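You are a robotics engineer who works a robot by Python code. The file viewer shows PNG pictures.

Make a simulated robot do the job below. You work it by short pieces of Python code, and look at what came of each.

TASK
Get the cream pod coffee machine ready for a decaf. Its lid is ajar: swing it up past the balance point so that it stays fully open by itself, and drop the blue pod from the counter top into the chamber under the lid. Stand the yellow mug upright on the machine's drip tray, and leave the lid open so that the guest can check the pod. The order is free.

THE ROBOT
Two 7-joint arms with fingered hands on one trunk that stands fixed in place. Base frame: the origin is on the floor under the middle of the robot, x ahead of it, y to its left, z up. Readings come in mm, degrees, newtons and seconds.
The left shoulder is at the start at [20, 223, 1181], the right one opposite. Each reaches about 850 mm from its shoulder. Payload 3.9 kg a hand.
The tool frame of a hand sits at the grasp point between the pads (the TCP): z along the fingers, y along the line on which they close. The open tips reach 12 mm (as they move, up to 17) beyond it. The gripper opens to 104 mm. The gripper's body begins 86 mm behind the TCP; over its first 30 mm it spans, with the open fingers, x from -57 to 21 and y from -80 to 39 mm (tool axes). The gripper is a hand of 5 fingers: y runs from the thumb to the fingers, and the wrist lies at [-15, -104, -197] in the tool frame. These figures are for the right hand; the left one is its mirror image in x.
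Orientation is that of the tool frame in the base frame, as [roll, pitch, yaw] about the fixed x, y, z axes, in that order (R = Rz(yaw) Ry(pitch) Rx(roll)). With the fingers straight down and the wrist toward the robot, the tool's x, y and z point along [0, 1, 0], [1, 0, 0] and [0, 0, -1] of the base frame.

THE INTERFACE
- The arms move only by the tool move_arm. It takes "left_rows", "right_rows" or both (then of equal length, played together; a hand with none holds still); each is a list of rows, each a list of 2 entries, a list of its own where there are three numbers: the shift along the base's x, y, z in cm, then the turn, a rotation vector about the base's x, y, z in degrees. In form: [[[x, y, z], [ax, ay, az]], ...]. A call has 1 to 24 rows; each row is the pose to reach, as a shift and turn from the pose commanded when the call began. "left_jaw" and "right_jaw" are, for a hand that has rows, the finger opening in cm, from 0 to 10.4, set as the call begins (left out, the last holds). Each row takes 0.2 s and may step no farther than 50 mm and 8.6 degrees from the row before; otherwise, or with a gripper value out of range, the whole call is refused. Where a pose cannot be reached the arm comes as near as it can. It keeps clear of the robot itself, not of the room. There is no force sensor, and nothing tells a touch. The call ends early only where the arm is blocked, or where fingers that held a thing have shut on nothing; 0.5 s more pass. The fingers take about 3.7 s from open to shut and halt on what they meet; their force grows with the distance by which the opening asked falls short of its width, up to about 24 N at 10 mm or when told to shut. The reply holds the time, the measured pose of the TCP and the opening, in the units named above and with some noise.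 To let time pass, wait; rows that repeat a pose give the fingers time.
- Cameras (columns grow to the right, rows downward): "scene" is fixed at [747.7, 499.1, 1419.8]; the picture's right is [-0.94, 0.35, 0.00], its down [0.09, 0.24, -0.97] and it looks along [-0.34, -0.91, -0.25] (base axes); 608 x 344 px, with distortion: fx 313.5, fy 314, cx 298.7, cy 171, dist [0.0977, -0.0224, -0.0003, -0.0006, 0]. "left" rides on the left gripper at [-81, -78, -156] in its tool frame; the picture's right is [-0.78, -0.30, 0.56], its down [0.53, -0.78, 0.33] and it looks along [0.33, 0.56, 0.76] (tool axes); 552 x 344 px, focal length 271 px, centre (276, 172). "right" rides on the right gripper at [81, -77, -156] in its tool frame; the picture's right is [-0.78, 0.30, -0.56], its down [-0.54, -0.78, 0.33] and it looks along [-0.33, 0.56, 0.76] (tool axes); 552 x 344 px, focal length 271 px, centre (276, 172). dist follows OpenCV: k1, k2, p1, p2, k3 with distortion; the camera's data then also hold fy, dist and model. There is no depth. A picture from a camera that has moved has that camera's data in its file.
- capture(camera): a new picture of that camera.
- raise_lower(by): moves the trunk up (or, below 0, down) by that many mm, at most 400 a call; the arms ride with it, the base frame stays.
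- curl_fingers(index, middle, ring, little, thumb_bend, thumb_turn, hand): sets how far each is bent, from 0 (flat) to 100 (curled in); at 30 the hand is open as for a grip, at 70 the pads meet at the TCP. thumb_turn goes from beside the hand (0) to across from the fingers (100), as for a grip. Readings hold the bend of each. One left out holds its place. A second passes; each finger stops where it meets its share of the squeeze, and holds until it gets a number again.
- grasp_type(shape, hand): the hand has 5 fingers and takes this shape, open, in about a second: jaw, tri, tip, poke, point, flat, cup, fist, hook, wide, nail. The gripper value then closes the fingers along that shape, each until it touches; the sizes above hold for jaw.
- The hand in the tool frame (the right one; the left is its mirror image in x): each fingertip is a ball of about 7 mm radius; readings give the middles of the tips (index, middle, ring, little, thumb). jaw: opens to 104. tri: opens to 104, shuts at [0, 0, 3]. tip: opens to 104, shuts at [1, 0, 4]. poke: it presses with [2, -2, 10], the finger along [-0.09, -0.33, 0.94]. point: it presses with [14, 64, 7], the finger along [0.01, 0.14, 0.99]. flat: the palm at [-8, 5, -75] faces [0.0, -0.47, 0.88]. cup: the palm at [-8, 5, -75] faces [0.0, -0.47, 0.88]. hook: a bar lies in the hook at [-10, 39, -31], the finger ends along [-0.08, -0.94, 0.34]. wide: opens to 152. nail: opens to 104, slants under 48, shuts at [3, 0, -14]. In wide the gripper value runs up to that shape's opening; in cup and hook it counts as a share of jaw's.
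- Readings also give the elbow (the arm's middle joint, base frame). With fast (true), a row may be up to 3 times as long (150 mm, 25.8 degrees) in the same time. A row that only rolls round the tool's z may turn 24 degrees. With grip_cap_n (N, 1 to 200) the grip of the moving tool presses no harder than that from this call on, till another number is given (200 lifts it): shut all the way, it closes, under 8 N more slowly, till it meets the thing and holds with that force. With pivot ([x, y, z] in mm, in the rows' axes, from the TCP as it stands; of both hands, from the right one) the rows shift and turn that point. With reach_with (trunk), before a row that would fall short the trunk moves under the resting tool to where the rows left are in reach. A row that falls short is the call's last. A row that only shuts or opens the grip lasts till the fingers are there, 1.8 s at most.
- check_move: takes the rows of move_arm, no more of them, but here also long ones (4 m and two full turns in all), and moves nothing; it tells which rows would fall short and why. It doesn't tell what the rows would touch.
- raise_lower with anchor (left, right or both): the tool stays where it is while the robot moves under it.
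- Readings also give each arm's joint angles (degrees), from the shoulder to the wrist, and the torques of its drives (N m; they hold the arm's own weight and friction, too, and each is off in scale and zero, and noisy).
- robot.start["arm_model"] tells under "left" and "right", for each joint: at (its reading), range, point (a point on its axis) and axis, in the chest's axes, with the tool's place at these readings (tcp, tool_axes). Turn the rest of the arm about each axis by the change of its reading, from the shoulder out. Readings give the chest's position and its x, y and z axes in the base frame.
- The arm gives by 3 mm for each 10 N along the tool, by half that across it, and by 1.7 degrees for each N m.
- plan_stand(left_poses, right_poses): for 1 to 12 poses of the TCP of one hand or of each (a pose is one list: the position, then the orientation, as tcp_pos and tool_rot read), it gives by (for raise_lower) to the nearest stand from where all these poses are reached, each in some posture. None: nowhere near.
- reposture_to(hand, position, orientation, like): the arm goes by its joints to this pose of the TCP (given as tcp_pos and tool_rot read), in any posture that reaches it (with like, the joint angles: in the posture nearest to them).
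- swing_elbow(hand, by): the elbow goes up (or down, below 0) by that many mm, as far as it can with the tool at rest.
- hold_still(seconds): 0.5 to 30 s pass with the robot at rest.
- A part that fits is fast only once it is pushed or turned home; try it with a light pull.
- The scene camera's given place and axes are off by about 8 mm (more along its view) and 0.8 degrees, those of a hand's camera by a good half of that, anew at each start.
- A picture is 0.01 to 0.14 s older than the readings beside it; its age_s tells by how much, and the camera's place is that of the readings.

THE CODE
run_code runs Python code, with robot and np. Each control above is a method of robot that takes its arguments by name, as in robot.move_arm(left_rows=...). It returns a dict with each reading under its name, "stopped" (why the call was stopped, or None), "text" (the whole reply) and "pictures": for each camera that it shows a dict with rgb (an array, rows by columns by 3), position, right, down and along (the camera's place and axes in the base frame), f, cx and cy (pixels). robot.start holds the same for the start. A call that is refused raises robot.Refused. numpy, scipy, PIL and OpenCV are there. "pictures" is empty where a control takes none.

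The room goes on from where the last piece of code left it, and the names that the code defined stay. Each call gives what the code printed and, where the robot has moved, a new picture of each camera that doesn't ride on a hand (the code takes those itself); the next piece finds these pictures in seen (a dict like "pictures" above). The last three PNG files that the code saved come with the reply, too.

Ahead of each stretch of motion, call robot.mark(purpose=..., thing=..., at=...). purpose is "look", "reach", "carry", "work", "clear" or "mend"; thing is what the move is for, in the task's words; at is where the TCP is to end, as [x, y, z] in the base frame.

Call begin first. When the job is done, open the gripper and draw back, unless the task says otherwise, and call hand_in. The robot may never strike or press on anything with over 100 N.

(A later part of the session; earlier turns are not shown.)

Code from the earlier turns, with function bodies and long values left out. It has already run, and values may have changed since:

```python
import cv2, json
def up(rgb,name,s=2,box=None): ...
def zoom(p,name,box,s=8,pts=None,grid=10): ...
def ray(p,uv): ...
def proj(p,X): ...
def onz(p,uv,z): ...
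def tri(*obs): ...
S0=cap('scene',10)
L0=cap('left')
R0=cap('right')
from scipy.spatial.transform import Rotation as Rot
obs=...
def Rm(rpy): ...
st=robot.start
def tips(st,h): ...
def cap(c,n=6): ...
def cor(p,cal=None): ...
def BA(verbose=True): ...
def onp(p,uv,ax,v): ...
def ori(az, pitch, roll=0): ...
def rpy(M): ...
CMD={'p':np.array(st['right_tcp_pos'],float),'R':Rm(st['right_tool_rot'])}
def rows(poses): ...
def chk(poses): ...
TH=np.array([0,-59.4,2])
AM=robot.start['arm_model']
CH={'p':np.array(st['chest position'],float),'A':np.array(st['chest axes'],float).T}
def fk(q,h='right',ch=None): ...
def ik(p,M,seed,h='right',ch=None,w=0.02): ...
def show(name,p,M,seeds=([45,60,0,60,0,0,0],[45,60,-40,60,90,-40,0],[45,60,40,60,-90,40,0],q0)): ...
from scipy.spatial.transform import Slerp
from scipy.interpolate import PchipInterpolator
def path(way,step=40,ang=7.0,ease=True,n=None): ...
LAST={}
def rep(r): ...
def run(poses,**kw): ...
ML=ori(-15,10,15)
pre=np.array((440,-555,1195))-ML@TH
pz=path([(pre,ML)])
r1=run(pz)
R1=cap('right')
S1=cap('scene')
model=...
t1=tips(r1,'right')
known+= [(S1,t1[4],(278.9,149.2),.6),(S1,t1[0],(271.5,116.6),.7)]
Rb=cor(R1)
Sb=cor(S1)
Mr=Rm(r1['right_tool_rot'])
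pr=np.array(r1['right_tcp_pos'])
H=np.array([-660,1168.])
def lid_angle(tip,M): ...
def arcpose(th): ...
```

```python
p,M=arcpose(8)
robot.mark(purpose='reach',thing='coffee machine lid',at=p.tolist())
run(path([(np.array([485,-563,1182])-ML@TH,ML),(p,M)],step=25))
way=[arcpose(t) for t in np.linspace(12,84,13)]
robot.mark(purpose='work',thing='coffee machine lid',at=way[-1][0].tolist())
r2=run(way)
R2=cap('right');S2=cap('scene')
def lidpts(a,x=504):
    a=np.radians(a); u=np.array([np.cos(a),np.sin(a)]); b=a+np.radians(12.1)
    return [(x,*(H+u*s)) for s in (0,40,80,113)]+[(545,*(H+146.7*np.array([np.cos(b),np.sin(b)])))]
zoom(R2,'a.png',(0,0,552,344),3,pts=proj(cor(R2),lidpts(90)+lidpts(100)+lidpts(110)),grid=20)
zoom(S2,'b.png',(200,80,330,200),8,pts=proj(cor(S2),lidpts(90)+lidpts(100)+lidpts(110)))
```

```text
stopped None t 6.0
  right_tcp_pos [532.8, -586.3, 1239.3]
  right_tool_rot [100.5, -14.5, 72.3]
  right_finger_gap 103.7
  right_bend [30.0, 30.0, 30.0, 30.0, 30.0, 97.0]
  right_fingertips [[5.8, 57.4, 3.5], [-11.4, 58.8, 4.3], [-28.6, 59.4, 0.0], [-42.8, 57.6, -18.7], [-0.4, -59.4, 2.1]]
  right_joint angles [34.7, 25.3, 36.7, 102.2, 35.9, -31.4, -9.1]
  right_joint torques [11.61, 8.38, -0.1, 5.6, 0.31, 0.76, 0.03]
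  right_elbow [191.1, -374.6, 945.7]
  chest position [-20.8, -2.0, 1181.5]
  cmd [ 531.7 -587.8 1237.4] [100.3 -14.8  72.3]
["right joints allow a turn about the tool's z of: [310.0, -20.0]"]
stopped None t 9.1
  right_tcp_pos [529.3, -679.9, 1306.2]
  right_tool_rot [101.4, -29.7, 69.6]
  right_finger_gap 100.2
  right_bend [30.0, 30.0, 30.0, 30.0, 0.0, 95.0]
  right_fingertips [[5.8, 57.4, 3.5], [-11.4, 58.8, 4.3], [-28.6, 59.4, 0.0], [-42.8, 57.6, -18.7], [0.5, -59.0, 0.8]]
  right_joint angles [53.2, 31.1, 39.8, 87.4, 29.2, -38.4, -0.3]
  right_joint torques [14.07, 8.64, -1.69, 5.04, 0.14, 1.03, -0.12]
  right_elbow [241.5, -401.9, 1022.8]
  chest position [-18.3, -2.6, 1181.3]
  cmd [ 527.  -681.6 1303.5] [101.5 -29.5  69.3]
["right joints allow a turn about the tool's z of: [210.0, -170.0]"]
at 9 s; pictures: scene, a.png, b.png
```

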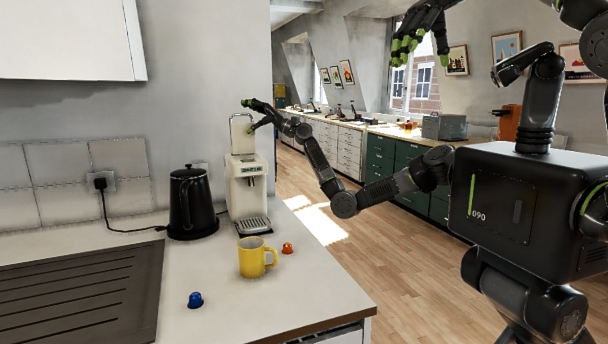

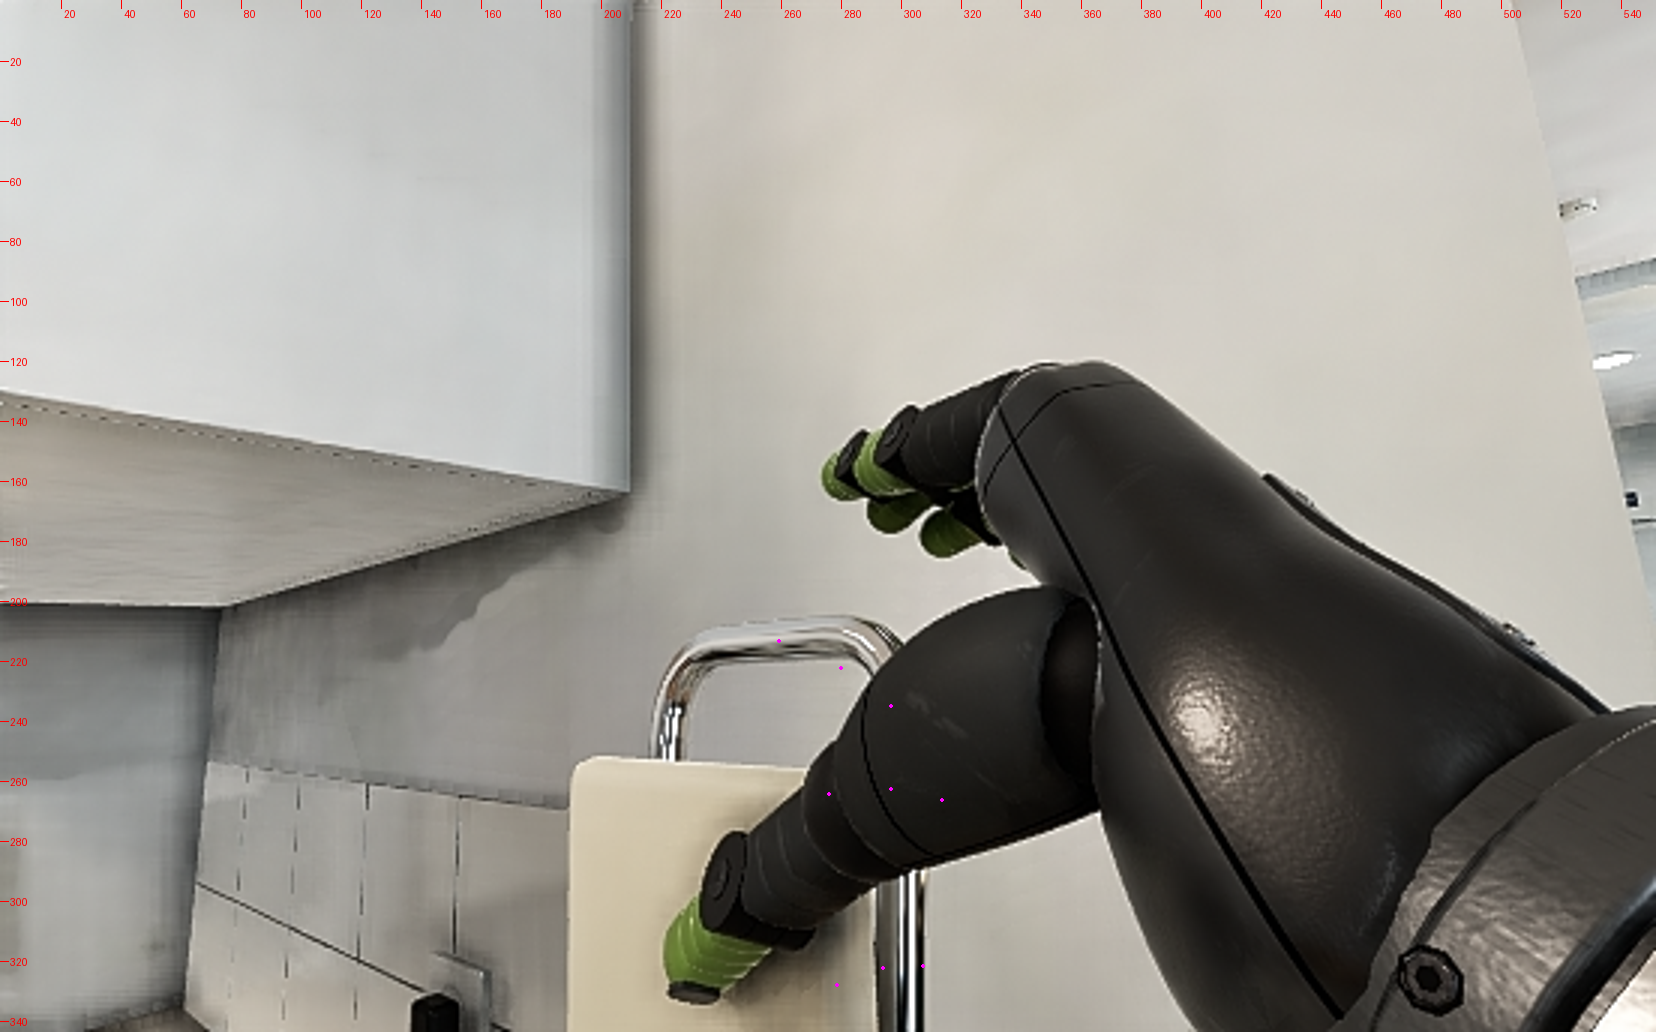

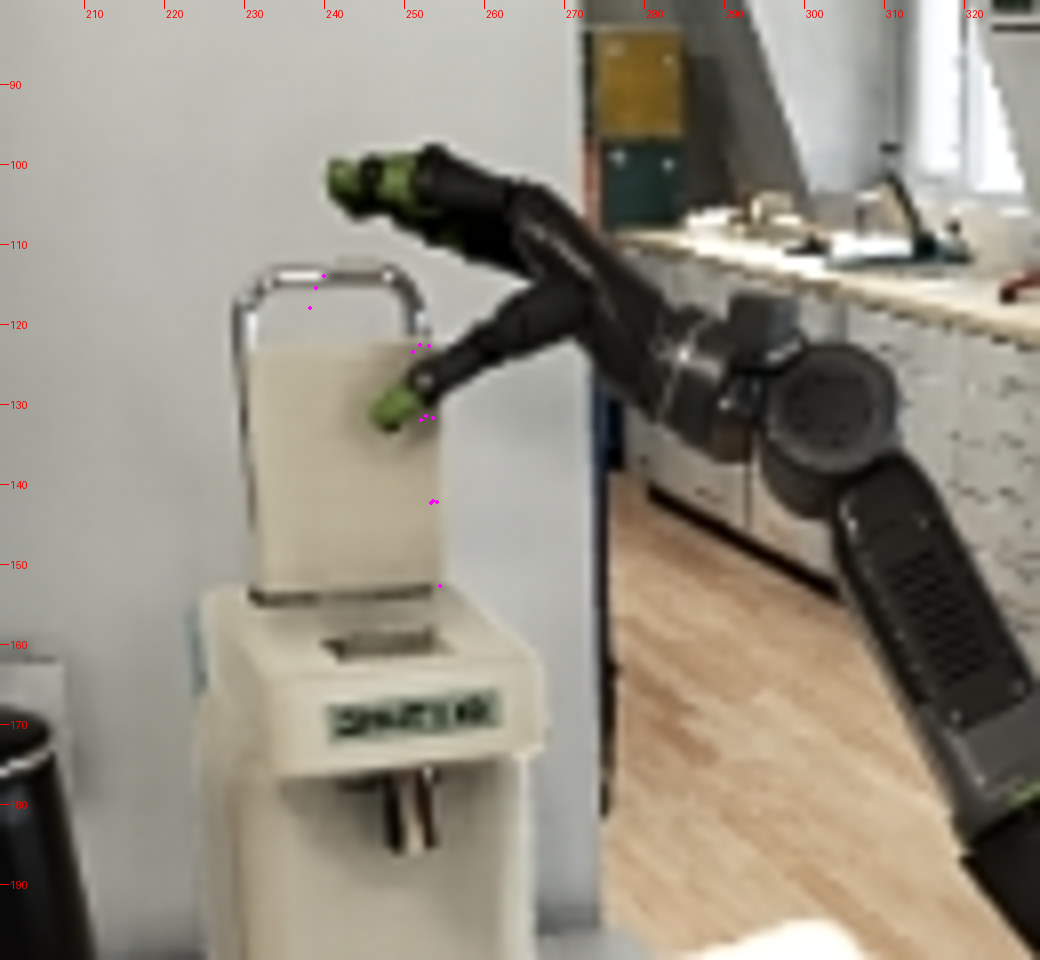

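```python
Rc=cor(R2)
def ang(X): v=np.array(X[1:])-H; return round(np.degrees(np.arctan2(v[1],v[0])),1),round(np.linalg.norm(v),1)
X,e=tri((cor(S2),(240.3,113.9)),(Rc,(256,213))); print('bail',X,e,ang(X))
a=onp(Rc,(189.5,258),0,586);b=onp(Rc,(188.5,343),0,586); print('far edge',a,b,np.degrees(np.arctan2(a[2]-b[2],a[1]-b[1])))
a=onp(Rc,(303,292),0,505);b=onp(Rc,(303,343),0,505); print('near rod',a,b,np.degrees(np.arctan2(a[2]-b[2],a[1]-b[1])))
print('thumb',tips(r2,'right')[4])
def shift(A,B,box):
    a=cv2.cvtColor(A['rgb'],cv2.COLOR_RGB2GRAY)[box[1]:box[3],box[0]:box[2]].astype(np.float32)
    b=cv2.cvtColor(B['rgb'],cv2.COLOR_RGB2GRAY)[box[1]:box[3],box[0]:box[2]].astype(np.float32)
    w=np.eye(2,3,dtype=np.float32); c,w=cv2.findTransformECC(a,b,w,cv2.MOTION_TRANSLATION); return w[:,2].round(2),round(c,3)
L2=cap('left')
print('head',shift(S0,S2,(228,162,270,190)),'tray',shift(S0,S2,(230,212,275,235)))
print('trayA',onp(cor(L0),(522.3,55.6),2,908), shift(L0,L2,(505,30,552,80)), onp(cor(L2),np.array((522.3,55.6))+shift(L0,L2,(505,30,552,80))[0],2,908))
def jac(q,off=TH):
    J=[]
    a,T,_=fk(q);x=a+T@off
    for i in range(7):
        d=np.array(q,float);d[i]+=0.1;a,T,_=fk(d);J.append((a+T@off-x)/np.radians(.1)/1000)
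    return np.array(J)
print(jac(r2['right_joint angles']).round(3))
```

```text
bail [ 544.8 -687.3 1311.9] [0.3, 0.3] (np.float64(100.7), np.float64(146.5))
far edge [ 586.  -657.1 1280.7] [ 586.  -657.2 1222.7] 89.90121427113839
near rod [ 505.  -686.3 1260.5] [ 505.  -683.3 1232.3] 96.0724564072077
thumb [ 529.27180536 -648.76973613 1256.07220455]
head (array([-0.1,  0.1], dtype=float32), 0.965) tray (array([-0.01,  0.  ], dtype=float32), 0.999)
trayA [ 602.1 -498.   908. ] (array([0.67, 0.06], dtype=float32), 0.992) [ 598.2 -497.3  908. ]
[[-0.078 -0.     0.508]
 [-0.331 -0.347  0.266]
 [-0.267 -0.324 -0.021]
 [-0.217  0.097  0.36 ]
 [ 0.041  0.149  0.096]
 [-0.04  -0.093  0.177]
 [ 0.017  0.064  0.053]]
at 9 s; pictures: none, as the robot has not moved
```

```python
def arcpose2(th):
    M=ori(-15,10,30); rr=85
    tip=np.array([528,H[0]+rr*np.cos(np.radians(th)),H[1]+rr*np.sin(np.radians(th))])
    return tip-M@TH,M
way=[arcpose2(t) for t in (87,90,93,95)]
robot.mark(purpose='work',thing='coffee machine lid',at=way[-1][0].tolist())
r3=run(way)
R3=cap('right');S3=cap('scene')
zoom(R3,'a.png',(0,0,552,344),3,pts=proj(cor(R3),lidpts(90)+lidpts(100)+lidpts(110)),grid=20)
zoom(S3,'b.png',(200,80,330,200),8,pts=proj(cor(S3),lidpts(90)+lidpts(100)+lidpts(110)))
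print('head',shift(S0,S3,(228,162,270,190)),'tray',shift(S0,S3,(230,212,275,235)))
```

```text
stopped None t 10.5
  right_tcp_pos [527.2, -694.1, 1306.8]
  right_tool_rot [101.5, -29.9, 69.4]
  right_finger_gap 102.0
  right_bend [30.0, 30.0, 30.0, 30.0, 12.0, 95.0]
  right_fingertips [[5.8, 57.4, 3.5], [-11.4, 58.8, 4.3], [-28.6, 59.4, 0.0], [-42.8, 57.6, -18.7], [3.0, -65.8, -2.0]]
  right_joint angles [53.4, 33.3, 39.7, 84.3, 31.7, -37.2, -1.3]
  right_joint torques [12.95, 9.2, 0.12, 4.0, -0.63, 1.0, -0.33]
  right_elbow [237.5, -414.5, 1025.8]
  chest position [-19.6, -1.8, 1181.5]
  cmd [ 527.  -697.9 1303.7] [101.5 -29.5  69.3]
["right joints allow a turn about the tool's z of: [200.0, -140.0]"]
head (array([-0.09,  0.11], dtype=float32), 0.96) tray (array([0., 0.], dtype=float32), 0.998)
at 10 s; pictures: scene, a.png, b.png
```

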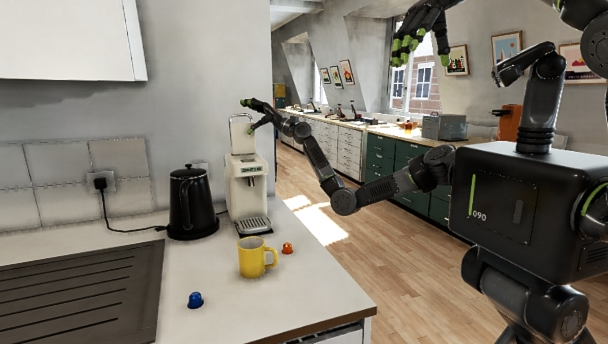

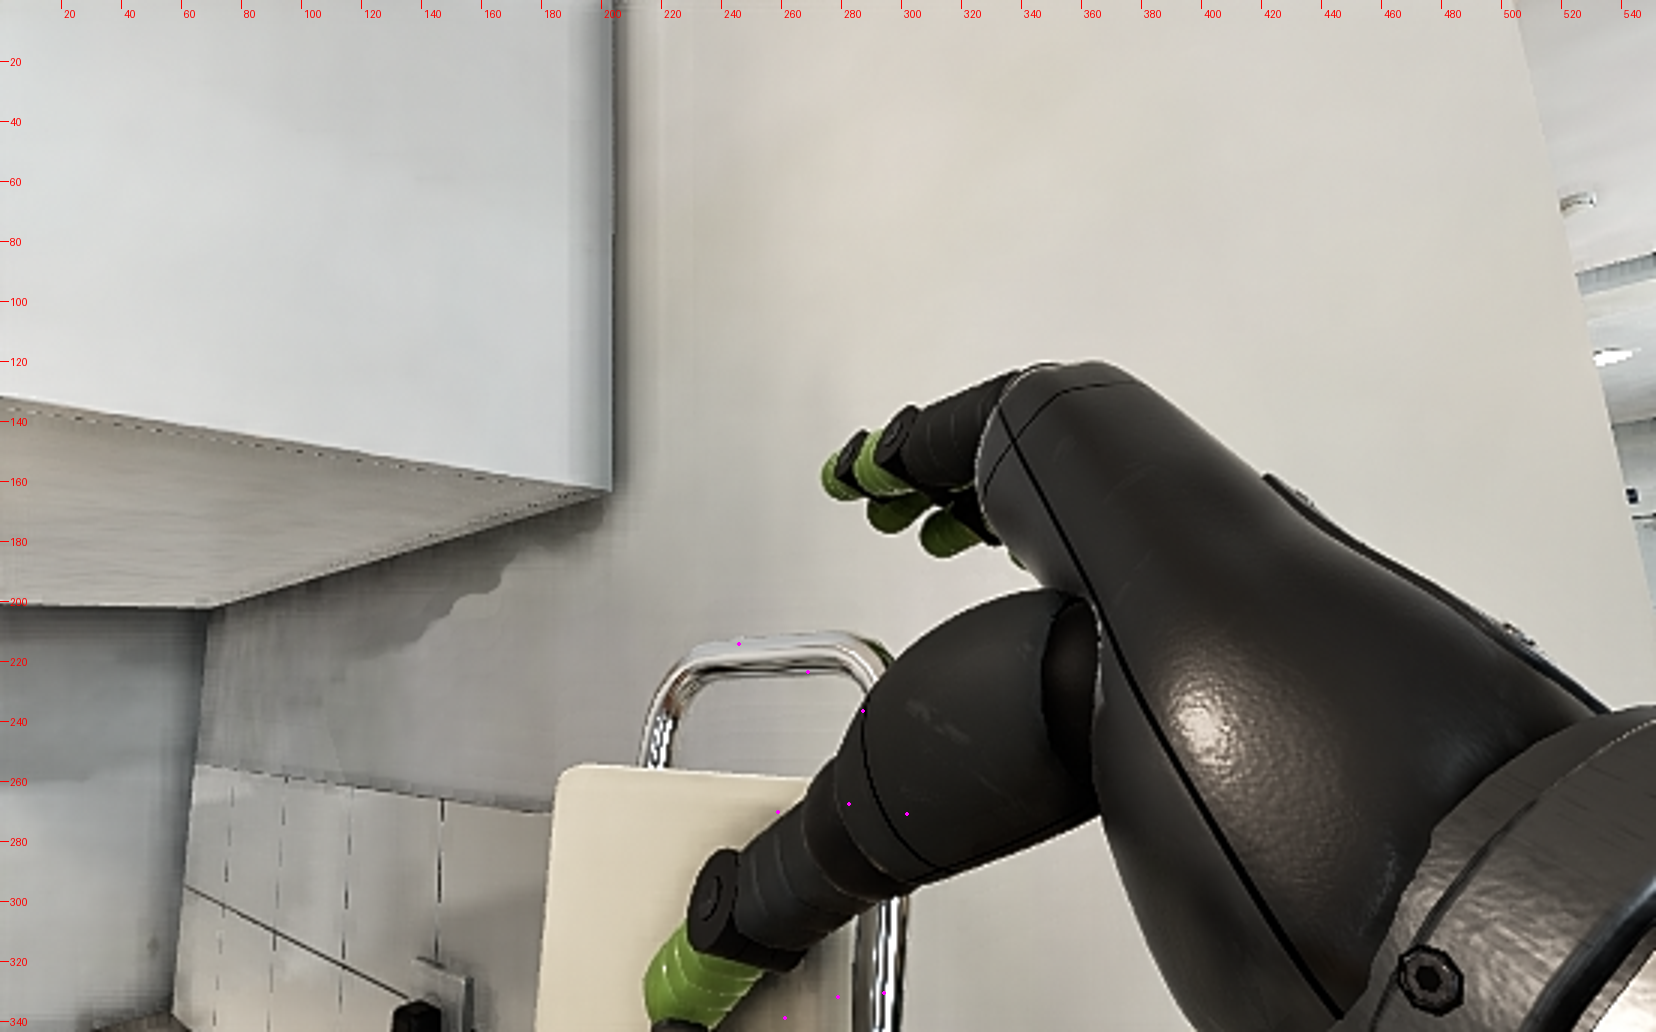

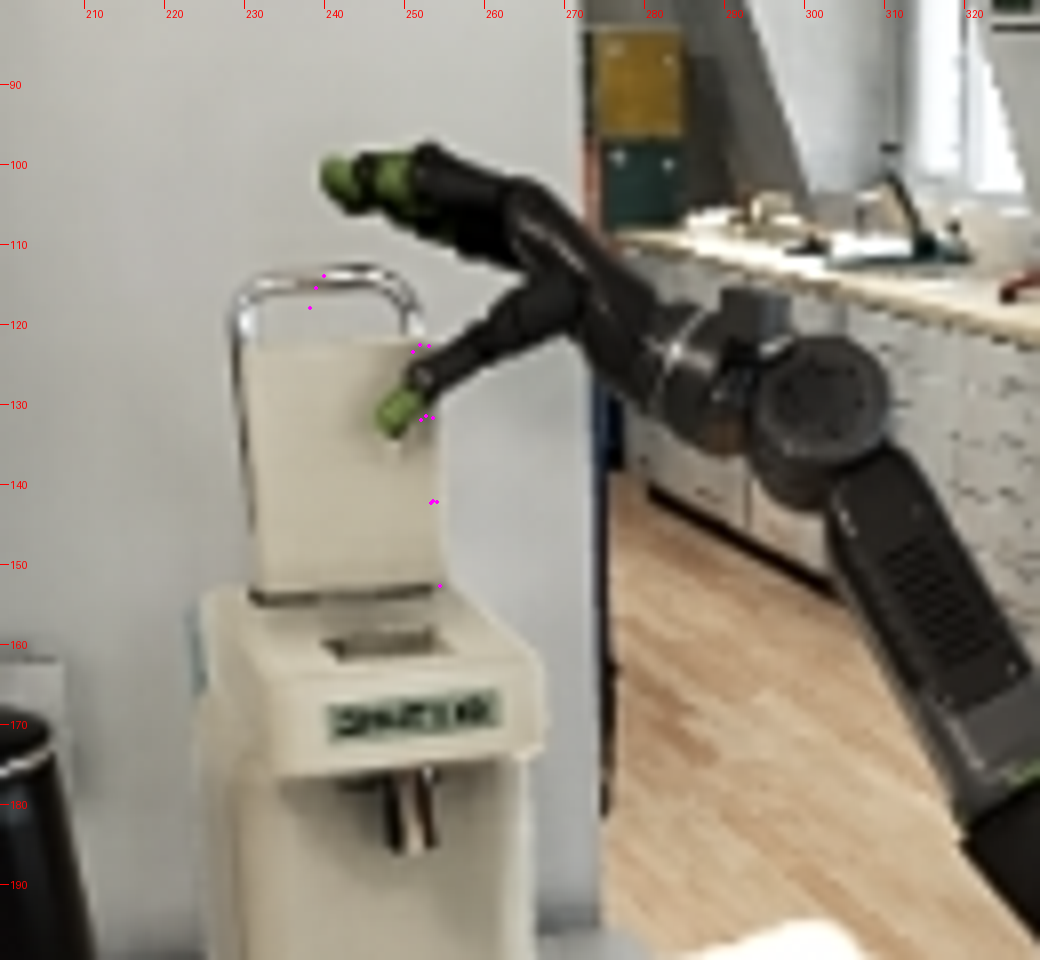

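```python
Rc=cor(R3)
X,e=tri((cor(S3),(239.8,114.2)),(Rc,(254,218))); print('bail',X,e,ang(X))
a=onp(Rc,(184.3,262),0,586);b=onp(Rc,(178,343),0,586); print('far edge',a,b,np.degrees(np.arctan2(a[2]-b[2],a[1]-b[1])))
M=ori(-15,14,28); p=np.array([528,-605,1252])-M@TH
robot.mark(purpose='clear',thing='coffee machine lid',at=p.tolist())
r4=run(path([(p,M)],step=16))
R4=cap('right');S4=cap('scene')
zoom(R4,'a.png',(0,0,552,344),3,pts=proj(cor(R4),lidpts(80,586)+lidpts(90,586)+lidpts(100,586)),grid=20)
zoom(S4,'b.png',(200,80,330,200),8,pts=proj(cor(S4),lidpts(80)+lidpts(90)+lidpts(100)))
```

```text
bail [ 544.8 -698.8 1309.4] [0.8, 0.8] (np.float64(105.3), np.float64(146.6))
far edge [ 586.  -666.6 1279.2] [ 586.  -662.5 1226.3] 94.43183387371663
stopped None t 12.0
  right_tcp_pos [531.4, -632.1, 1303.8]
  right_tool_rot [105.8, -26.9, 67.6]
  right_finger_gap 100.2
  right_bend [30.0, 30.0, 30.0, 30.0, 16.0, 97.0]
  right_fingertips [[5.8, 57.4, 3.5], [-11.4, 58.8, 4.3], [-28.6, 59.4, 0.0], [-42.8, 57.6, -18.7], [0.3, -60.4, 1.4]]
  right_joint angles [53.5, 25.9, 38.0, 96.0, 20.1, -46.4, 2.6]
  right_joint torques [13.22, 7.0, -1.89, 4.2, 0.46, 0.96, -0.08]
  right_elbow [255.9, -377.7, 1013.6]
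  chest position [-18.3, -2.4, 1183.0]
  cmd [ 531.2 -634.7 1303.4] [105.8 -27.1  67.7]
["right joints allow a turn about the tool's z of: [220.0, -190.0]"]
at 12 s; pictures: scene, a.png, b.png
```

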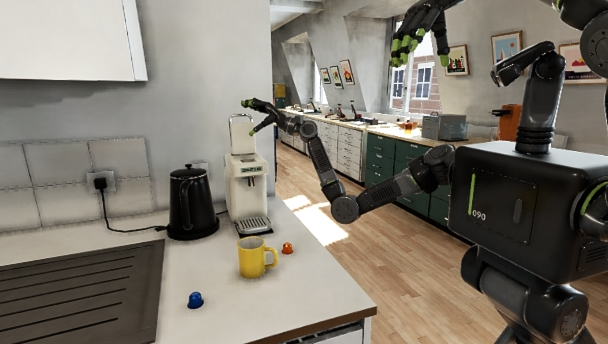

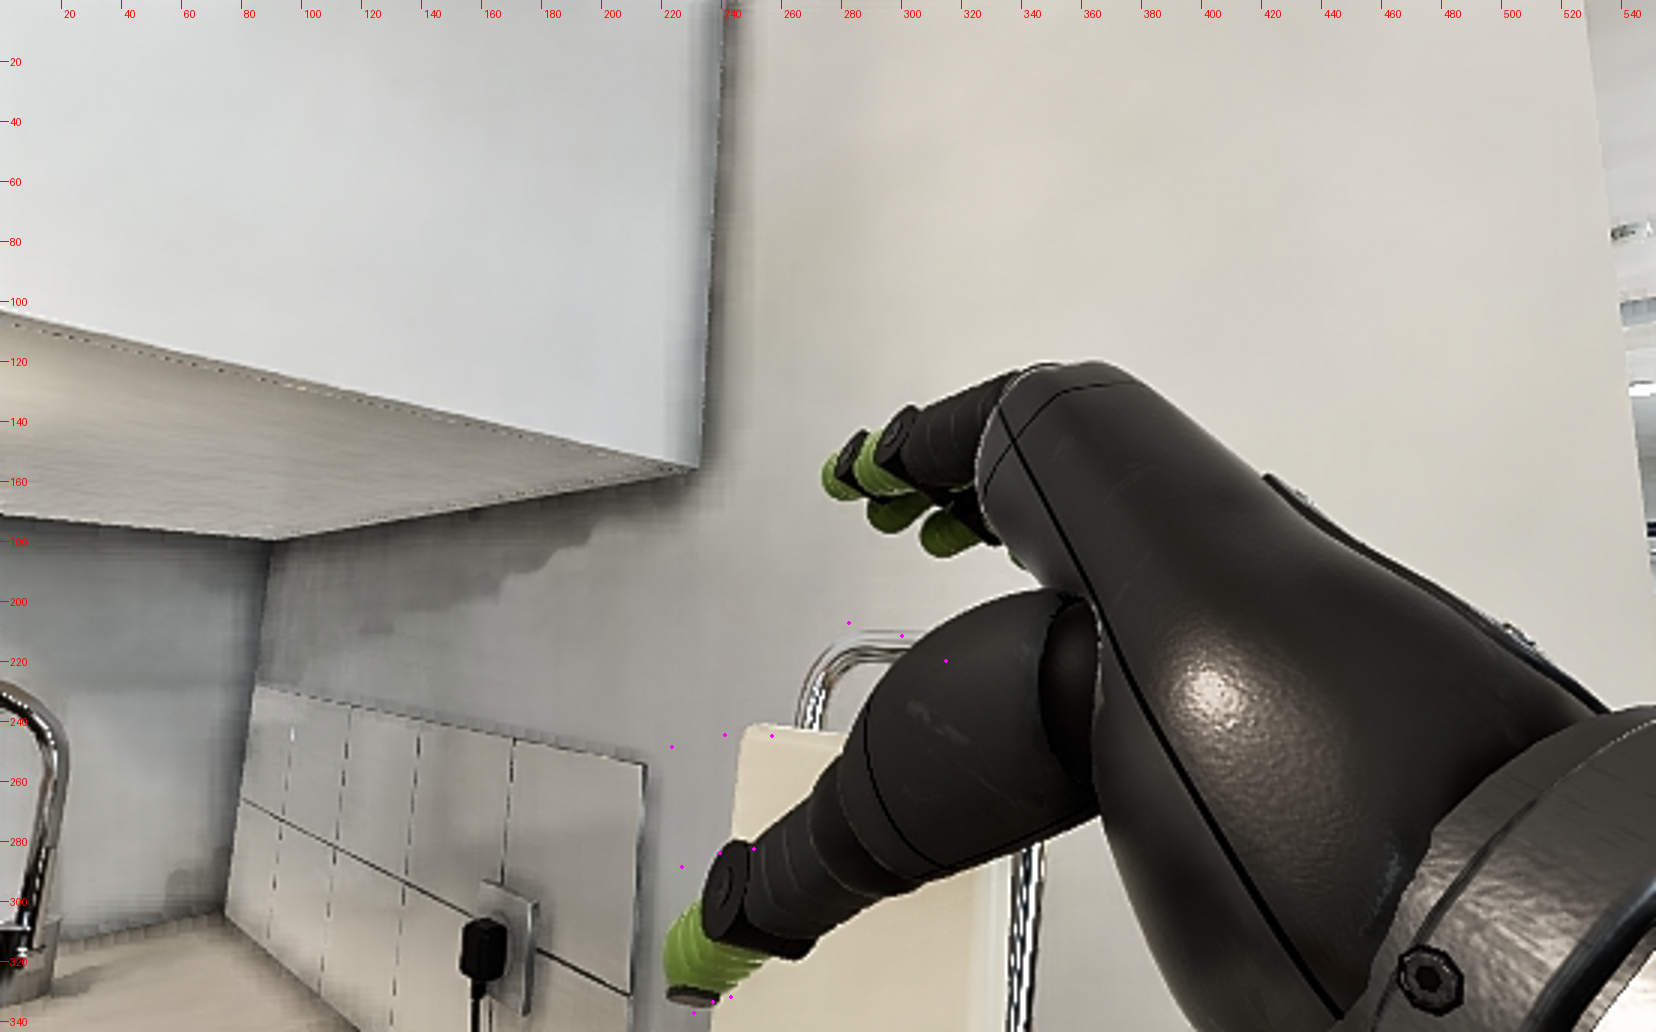

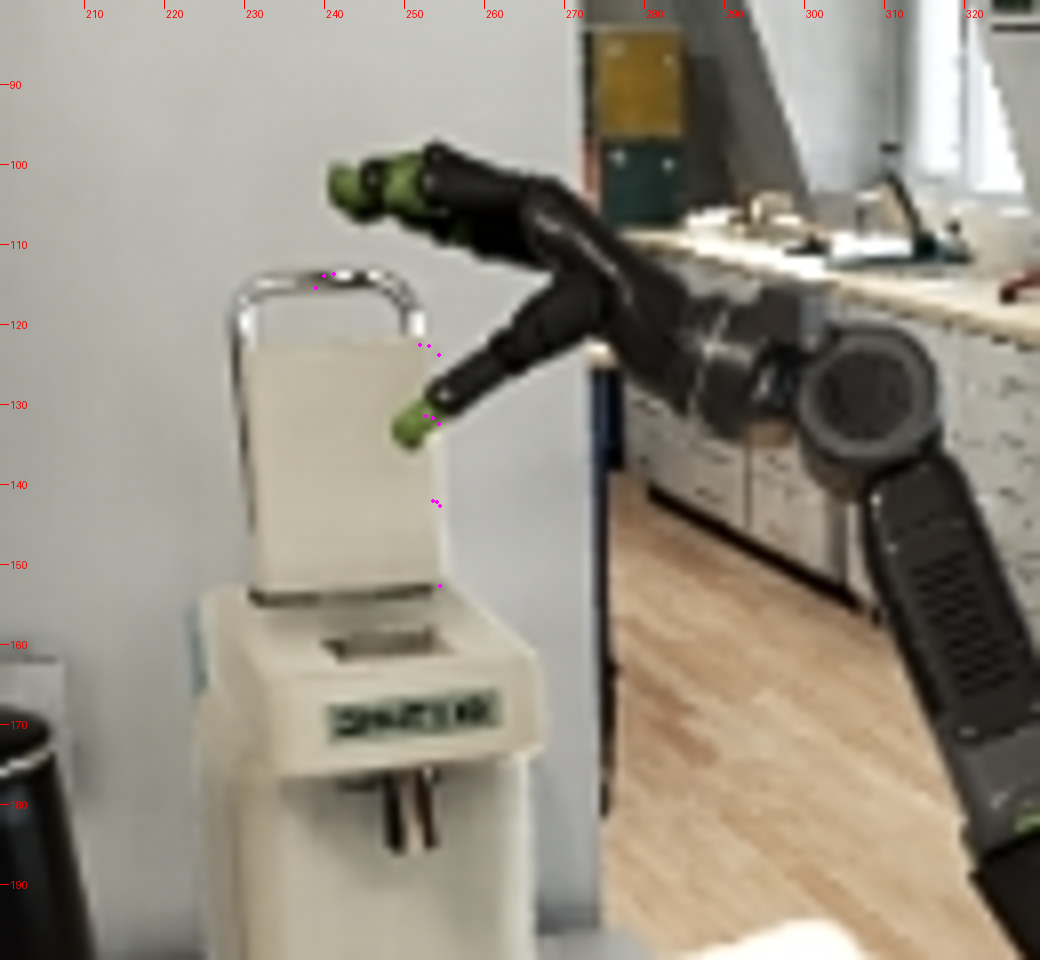

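```python
Rc=cor(R4)
a=onp(Rc,(246.0,248),0,586);b=onp(Rc,(236.7,343),0,586); print('far edge',a,b,np.degrees(np.arctan2(a[2]-b[2],a[1]-b[1])))
for p_,u1,u2 in [(cor(R2),(303,292),(303,343)),(cor(R3),(297.5,300),(293.5,343)),(Rc,(342.5,285),(339.5,343))]:
    a=onp(p_,u1,0,505);b=onp(p_,u2,0,505); print('near rod',a,b,np.degrees(np.arctan2(a[2]-b[2],a[1]-b[1])))
obs['cab']+=[(R2,(209.5,163.3)),(R3,(203.3,163)),(R4,(232.5,155))]
t4=tips(r4,'right'); known+=[(S4,t4[4],(250.7,133.4),.6),(S4,t4[0],(242.7,102.4),.7)]
PT=BA(False)
L4=cap('left')
zoom(L4,'a.png',(330,30,552,150),6,pts=proj(cor(L4),[PT['blue'],PT['orange'],PT['mugtop'],PT['sink']]))
for az in (0,-10):
  for pit in (90,85,80):
    print(az,pit);chk([((560,-480,1290),ori(-12,30,20)),((745,-212,1010),ori(az,pit)),((758,-207,924),ori(az,pit)),((720,-260,1100),ori(az,pit)),((570,-500,1220),ori(az,pit)),((545,-590,1200),ori(az,pit))])
    show('pod',(758,-207,924),ori(az,pit),[[60,20,0,50,20,-60,0]]);show('ch',(545,-590,1200),ori(az,pit),[[60,20,0,50,20,-60,0]])
```

```text
far edge [ 586.  -666.  1277.6] [ 586.  -660.1 1200.6] 94.38163441116266
near rod [ 505.  -686.3 1260.5] [ 505.  -683.3 1232.3] 96.0724564072077
near rod [ 505.  -693.7 1258.1] [ 505.  -687.5 1236.3] 105.87594650522271
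near rod [ 505.  -691.4 1257. ] [ 505.  -686.3 1217.6] 97.3754490073464
cost 16.241668198250164 z 906.31602989811 2.3105733298659055
scene [-0.31  2.55 -2.11 -0.72 -0.35  0.23]
left [ 4.17  0.94 -2.28 -0.42  0.2  -0.03]
right [5.62 1.25 2.31 0.02 0.32 0.28]
sink [ 839.4 -118.1  907.6] [2.6 2.2 2.5] [[-0.3, -0.2], [0.2, 0.4], [-0.2, 0.2]]
corner [354.8 -46.9 906. ] [2.1 1.8 2.4] [[-0.2, -0.2], [-0.1, 0.3]]
blue [ 758.5 -207.3  907.5] [2.3 2.2 2.4] [[-0.0, 0.1], [0.2, 0.1], [-0.0, -0.1]]
orange [ 478.1 -356.5  907.4] [1.7 2.1 2.4] [[-0.0, 0.1], [0.1, 0.1], [0.0, -0.1]]
mugtop [ 603.2 -288.2  996.2] [1.9 1.9 2.3] [[0.3, -0.0], [-0.5, -0.1], [0.2, 0.4]]
trayA [ 603.5 -498.5  907.3] [2.  2.6 2.8] [[0.1, 0.1], [-0.1, -0.3], [-0.1, 0.2]]
trayB [ 483.9 -497.2  909. ] [2.  2.5 2.9] [[0.1, 0.1], [0.1, -0.1]]
slot1 [ 920.2 -219.2  908.3] [2.7 2.4 2.5] [[-0.0, 0.0], [0.4, -0.0], [-0.1, -0.3]]
slot2 [ 920.6 -274.5  908.2] [2.6 2.5 2.5] [[0.2, 0.1], [-0.1, -0.0], [0.3, -0.1]]
chA [ 570.1 -565.6 1157.9] [1.9 1.4 1.1] [[0.5, -0.0], [0.4, -0.3], [-0.0, 0.1]]
chB [ 521.8 -568.  1154.3] [2.2 2.4 2.7] [[1.1, 0.7], [0.5, -0.4]]
chD [ 570.6 -613.8 1158.9] [2.2 1.9 1.1] [[0.1, 0.5], [0.0, -0.1]]
cab [ 850.2 -868.5 1426.5] [2.3 2.6 1.2] [[-0.2, -0.4], [-0.1, 0.4], [-0.3, 0.1], [-0.4, 0.2], [0.2, -0.6], [0.2, 0.1]]
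knob [ 742.8 -644.8 1146. ] [2.4 2.  1.4] [[-0.1, -0.9], [-0.1, 0.3]]
bail [ 545.1 -548.5 1263.1] [2.  1.4 0.9] [[-0.0, 0.1], [0.0, -0.0]]
0 90
right hand would fall short: row 3 (row 3: joint 4 at its end (1 is at the shoulder); short by 22.0 mm and 0.0 degrees; another posture of the arm reaches the last pose; with reach_with the robot looks for a place from which the rows are in reach)
right fingertips at the last pose, as now bent (base frame): [[603.0, -582.0, 1199.0], [604.0, -599.0, 1198.0], [604.0, -616.0, 1202.0], [602.0, -631.0, 1221.0], [485.0, -588.0, 1201.0]]
pod wrist dist 637.0
    [ 83.   1. -11.   7.  10. -51.   1.] 4.1 elbow [ 347. -223. 1148.]
ch wrist dist 608.0
    [  96.   42.   -3.   38.   25. -101.  -31.] 0.0 elbow [ 261. -444. 1214.]
0 85
every row is in reach
right fingertips at the last pose, as now bent (base frame): [[603.0, -582.0, 1204.0], [604.0, -599.0, 1203.0], [604.0, -616.0, 1207.0], [600.0, -631.0, 1225.0], [485.0, -588.0, 1195.0]]
pod wrist dist 621.0
    [ 72.   3. -11.  29.   9. -56.   4.] 0.0 elbow [ 335. -234. 1087.]
ch wrist dist 593.0
    [  89.   44.    0.   47.   30. -100.  -29.] 0.0 elbow [ 256. -452. 1187.]
0 80
every row is in reach
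right fingertips at the last pose, as now bent (base frame): [[603.0, -582.0, 1209.0], [604.0, -599.0, 1208.0], [603.0, -616.0, 1212.0], [598.0, -631.0, 1230.0], [486.0, -588.0, 1190.0]]
pod wrist dist 607.0
    [ 66.   4. -11.  40.   8. -56.   5.] 0.0 elbow [ 322. -241. 1052.]
ch wrist dist 579.0
    [ 83.  46.   3.  54.  34. -98. -27.] 0.0 elbow [ 249. -459. 1164.]
-10 90
right hand would fall short: row 3 (row 3: the arm is stretched; short by 18.0 mm and 0.0 degrees; another posture of the arm reaches the last pose; with reach_with the robot looks for a place from which the rows are in reach)
right fingertips at the last pose, as now bent (base frame): [[603.0, -592.0, 1199.0], [601.0, -609.0, 1198.0], [598.0, -626.0, 1202.0], [594.0, -641.0, 1221.0], [486.0, -578.0, 1201.0]]
pod wrist dist 636.0
    [ 83.  -1. -15.   7.   5. -52.  16.] 3.6 elbow [ 347. -214. 1148.]
ch wrist dist 596.0
    [  91.   42.   -3.   46.   22. -101.  -20.] 0.0 elbow [ 263. -443. 1197.]
-10 85
every row is in reach
right fingertips at the last pose, as now bent (base frame): [[603.0, -592.0, 1204.0], [601.0, -609.0, 1203.0], [598.0, -626.0, 1207.0], [592.0, -640.0, 1225.0], [486.0, -578.0, 1195.0]]
pod wrist dist 621.0
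    [ 72.   1. -14.  29.   1. -58.  18.] 0.0 elbow [ 335. -226. 1087.]
ch wrist dist 579.0
    [  85.   44.   -0.   54.   26. -100.  -18.] 0.0 elbow [ 257. -450. 1172.]
-10 80
every row is in reach
right fingertips at the last pose, as now bent (base frame): [[603.0, -592.0, 1209.0], [601.0, -609.0, 1208.0], [597.0, -626.0, 1212.0], [590.0, -640.0, 1230.0], [487.0, -578.0, 1190.0]]
pod wrist dist 607.0
    [ 66.   2. -13.  40.  -2. -58.  20.] 0.0 elbow [ 323. -230. 1053.]
ch wrist dist 563.0
    [ 80.  45.   3.  61.  29. -98. -17.] 0.0 elbow [ 249. -456. 1149.]
at 12 s; pictures: scene, a.png
```

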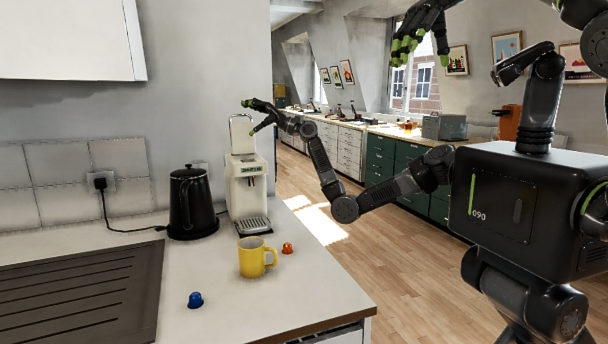

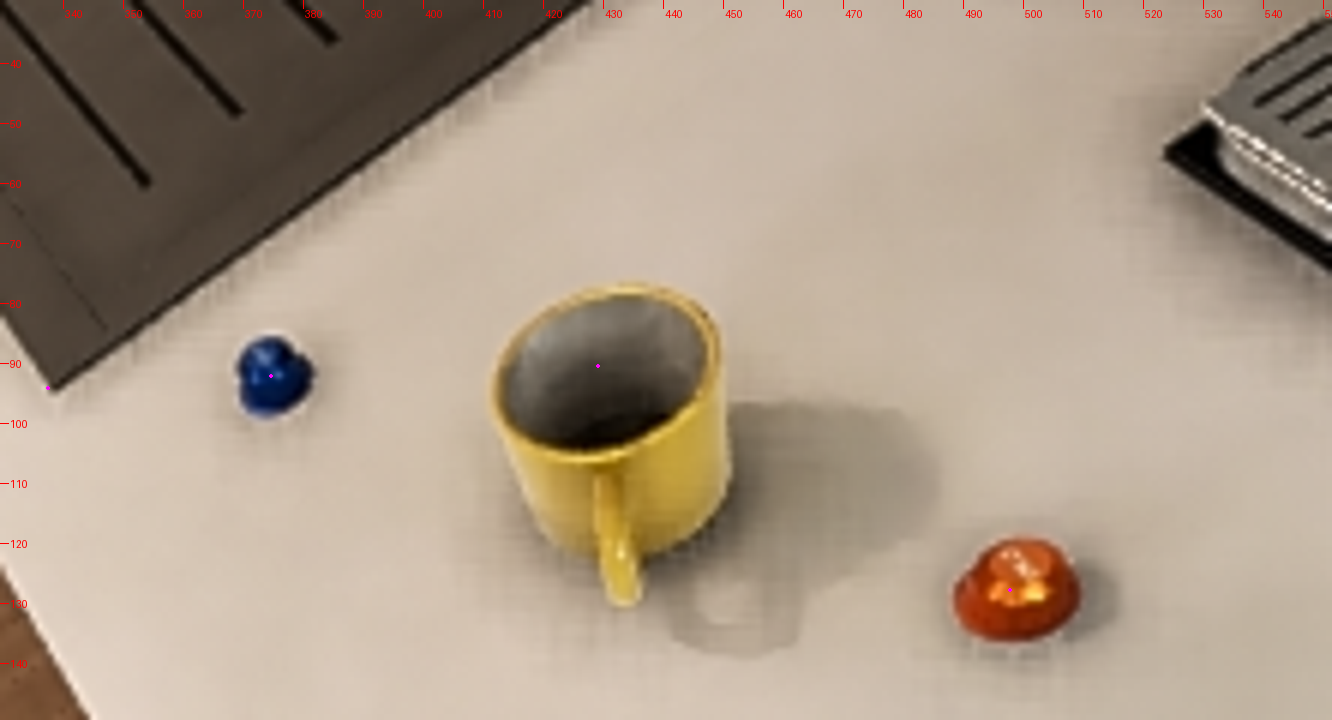

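```python
def axes_pts(q,h='right'):
    m=AM[h]; Rr=np.eye(3); t=np.zeros(3); pts=[];ax=[]
    for i in range(7):
        a=np.array(m['axis'][i]);a=a/np.linalg.norm(a);p=np.array(m['point'][i])
        pts.append(Rr@p+t);ax.append(Rr@a)
        Ri=Rot.from_rotvec(a*np.radians(q[i]-m['at'][i])).as_matrix()
        t=Rr@(p-Ri@p)+t; Rr=Rr@Ri
    return np.array(ax)@CH['A'].T,(CH['p']+np.array(pts)@CH['A'].T)/1000
def greg(q):
    ax,pt=axes_pts(q); _,T,_=fk(q); g=np.array([0,0,9.81]); Y=np.zeros((7,6))
    for i in range(7):
        if i<3: Y[i,0]=ax[i]@np.cross(pt[3]-pt[i],g)
        if i<5: Y[i,1]=ax[i]@np.cross(pt[5]-pt[i],g)
        for k in range(3): Y[i,2+k]=ax[i]@np.cross(T[:,k],g)
    return Y[:,:5]
D=[('start',st['right_joint angles'],st['right_joint torques']),('r1',r1['right_joint angles'],r1['right_joint torques']),
('pre',[34.7, 25.3, 36.7, 102.2, 35.9, -31.4, -9.1],[11.61, 8.38, -0.1, 5.6, 0.31, 0.76, 0.03]),('r4',r4['right_joint angles'],r4['right_joint torques']),
('r2',r2['right_joint angles'],r2['right_joint torques']),('r3',r3['right_joint angles'],r3['right_joint torques'])]
W=1/np.array([.6,.6,.4,.4,.12,.1,.05])
Y=np.vstack([greg(d[1])*W[:,None] for d in D[:4]]);y=np.hstack([np.array(d[2])*W for d in D[:4]])
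GP=np.linalg.lstsq(Y,y,rcond=None)[0];print(GP)
for n,q,t in D:
    e=np.array(t)-greg(q)@GP; F=-np.linalg.lstsq(jac(q)*W[:,None],e*W,rcond=None)[0]
    print(n,e.round(2),'F',F.round(1))
```

```text
[2.60983282e+00 2.11230471e+00 8.28617216e-04 7.37831829e-02
 8.75466685e-02]
start [-0.31  0.45 -0.45  0.06 -0.02 -0.   -0.  ] F [-0.2  0.   0.8]
r1 [ 0.69 -0.68 -0.57  0.24 -0.06  0.05  0.02] F [-1.4  0.2 -0.4]
pre [-0.08 -0.34 -0.03  0.54  0.1  -0.13  0.04] F [ 2.2 -1.4  0.5]
r4 [-0.18  0.1   0.06 -0.11  0.14  0.03 -0.06] F [-0.2  0.2  0. ]
r2 [ 1.04  0.68  0.07  0.17 -0.19  0.18 -0.1 ] F [-0.1  1.4 -0.5]
r3 [ 0.06  0.92  1.73 -1.04 -0.96  0.16 -0.31] F [0.2 4.5 1.4]
at 12 s; pictures: none, as the robot has not moved
```

```python
MP=ori(-5,82)
hov=np.array([752,-207,975.])
robot.mark(purpose='reach',thing='blue pod',at=hov.tolist())
rep(robot.grasp_type(shape='tri',hand='right'))
pz=path([((565,-500,1265),ori(-12,34,19)),((735,-235,1050),ori(-5,77,2)),(hov,MP)],step=42); print(len(pz))
r5=run(pz,right_jaw=5.2)
R5=cap('right');S5=cap('scene');L5=cap('left')
t5=tips(r5,'right')
def circ(c,r,n=16): return [np.array(c)+r*np.array([np.cos(a),np.sin(a),0]) for a in np.linspace(0,2*np.pi,n,endpoint=False)]
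zoom(R5,'a.png',(0,0,552,344),3,pts=proj(cor(R5),circ(PT['blue'],18.5)+[PT['sink'],PT['slot1'],PT['slot2']]+list(t5)),grid=20)
zoom(S5,'b.png',(140,180,320,330),7,pts=proj(cor(S5),t5))
zoom(R5,'c.png',(190,180,290,270),10,grid=5)
```

```text
stopped None t 12.9
  right_tcp_pos [531.5, -632.5, 1303.4]
  right_tool_rot [105.9, -27.1, 67.5]
  right_finger_gap 96.7
  right_bend [31.0, 30.0, 94.0, 93.0, 34.0, 99.0]
  right_fingertips [[8.3, 57.4, 2.7], [-8.9, 59.1, 3.8], [-25.1, -7.3, -53.8], [-35.3, -8.7, -57.6], [1.3, -58.5, 1.8]]
  right_joint angles [53.4, 25.9, 38.0, 96.0, 20.2, -46.4, 2.6]
  right_joint torques [14.13, 6.79, -2.15, 4.73, 0.32, 0.89, -0.02]
  right_elbow [255.9, -377.7, 1013.6]
  chest position [-18.4, -2.5, 1183.0]
  cmd [ 531.2 -634.7 1303.4] [105.8 -27.1  67.7]
16
stopped None t 16.9
  right_tcp_pos [752.3, -203.6, 975.7]
  right_tool_rot [172.1, -0.2, 84.8]
  right_finger_gap 51.4
  right_bend [50.0, 50.0, 95.0, 96.0, 50.0, 100.0]
  right_fingertips [[9.1, 34.0, 4.0], [-9.2, 32.9, 3.7], [-25.1, -6.8, -54.8], [-36.3, -8.2, -62.0], [0.3, -34.3, 3.1]]
  right_joint angles [70.0, 5.1, -18.0, 43.6, 9.0, -65.6, 14.8]
  right_joint torques [21.66, 0.13, 1.16, 6.9, -0.22, 0.84, 0.02]
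  right_elbow [330.6, -246.3, 1077.0]
  chest position [-18.7, -0.8, 1182.4]
  cmd [ 752. -207.  975.] [172.   0.  85.]
["right joints allow a turn about the tool's z of: [40.0, -40.0]"]
at 17 s; pictures: scene, a.png, b.png, c.png
```

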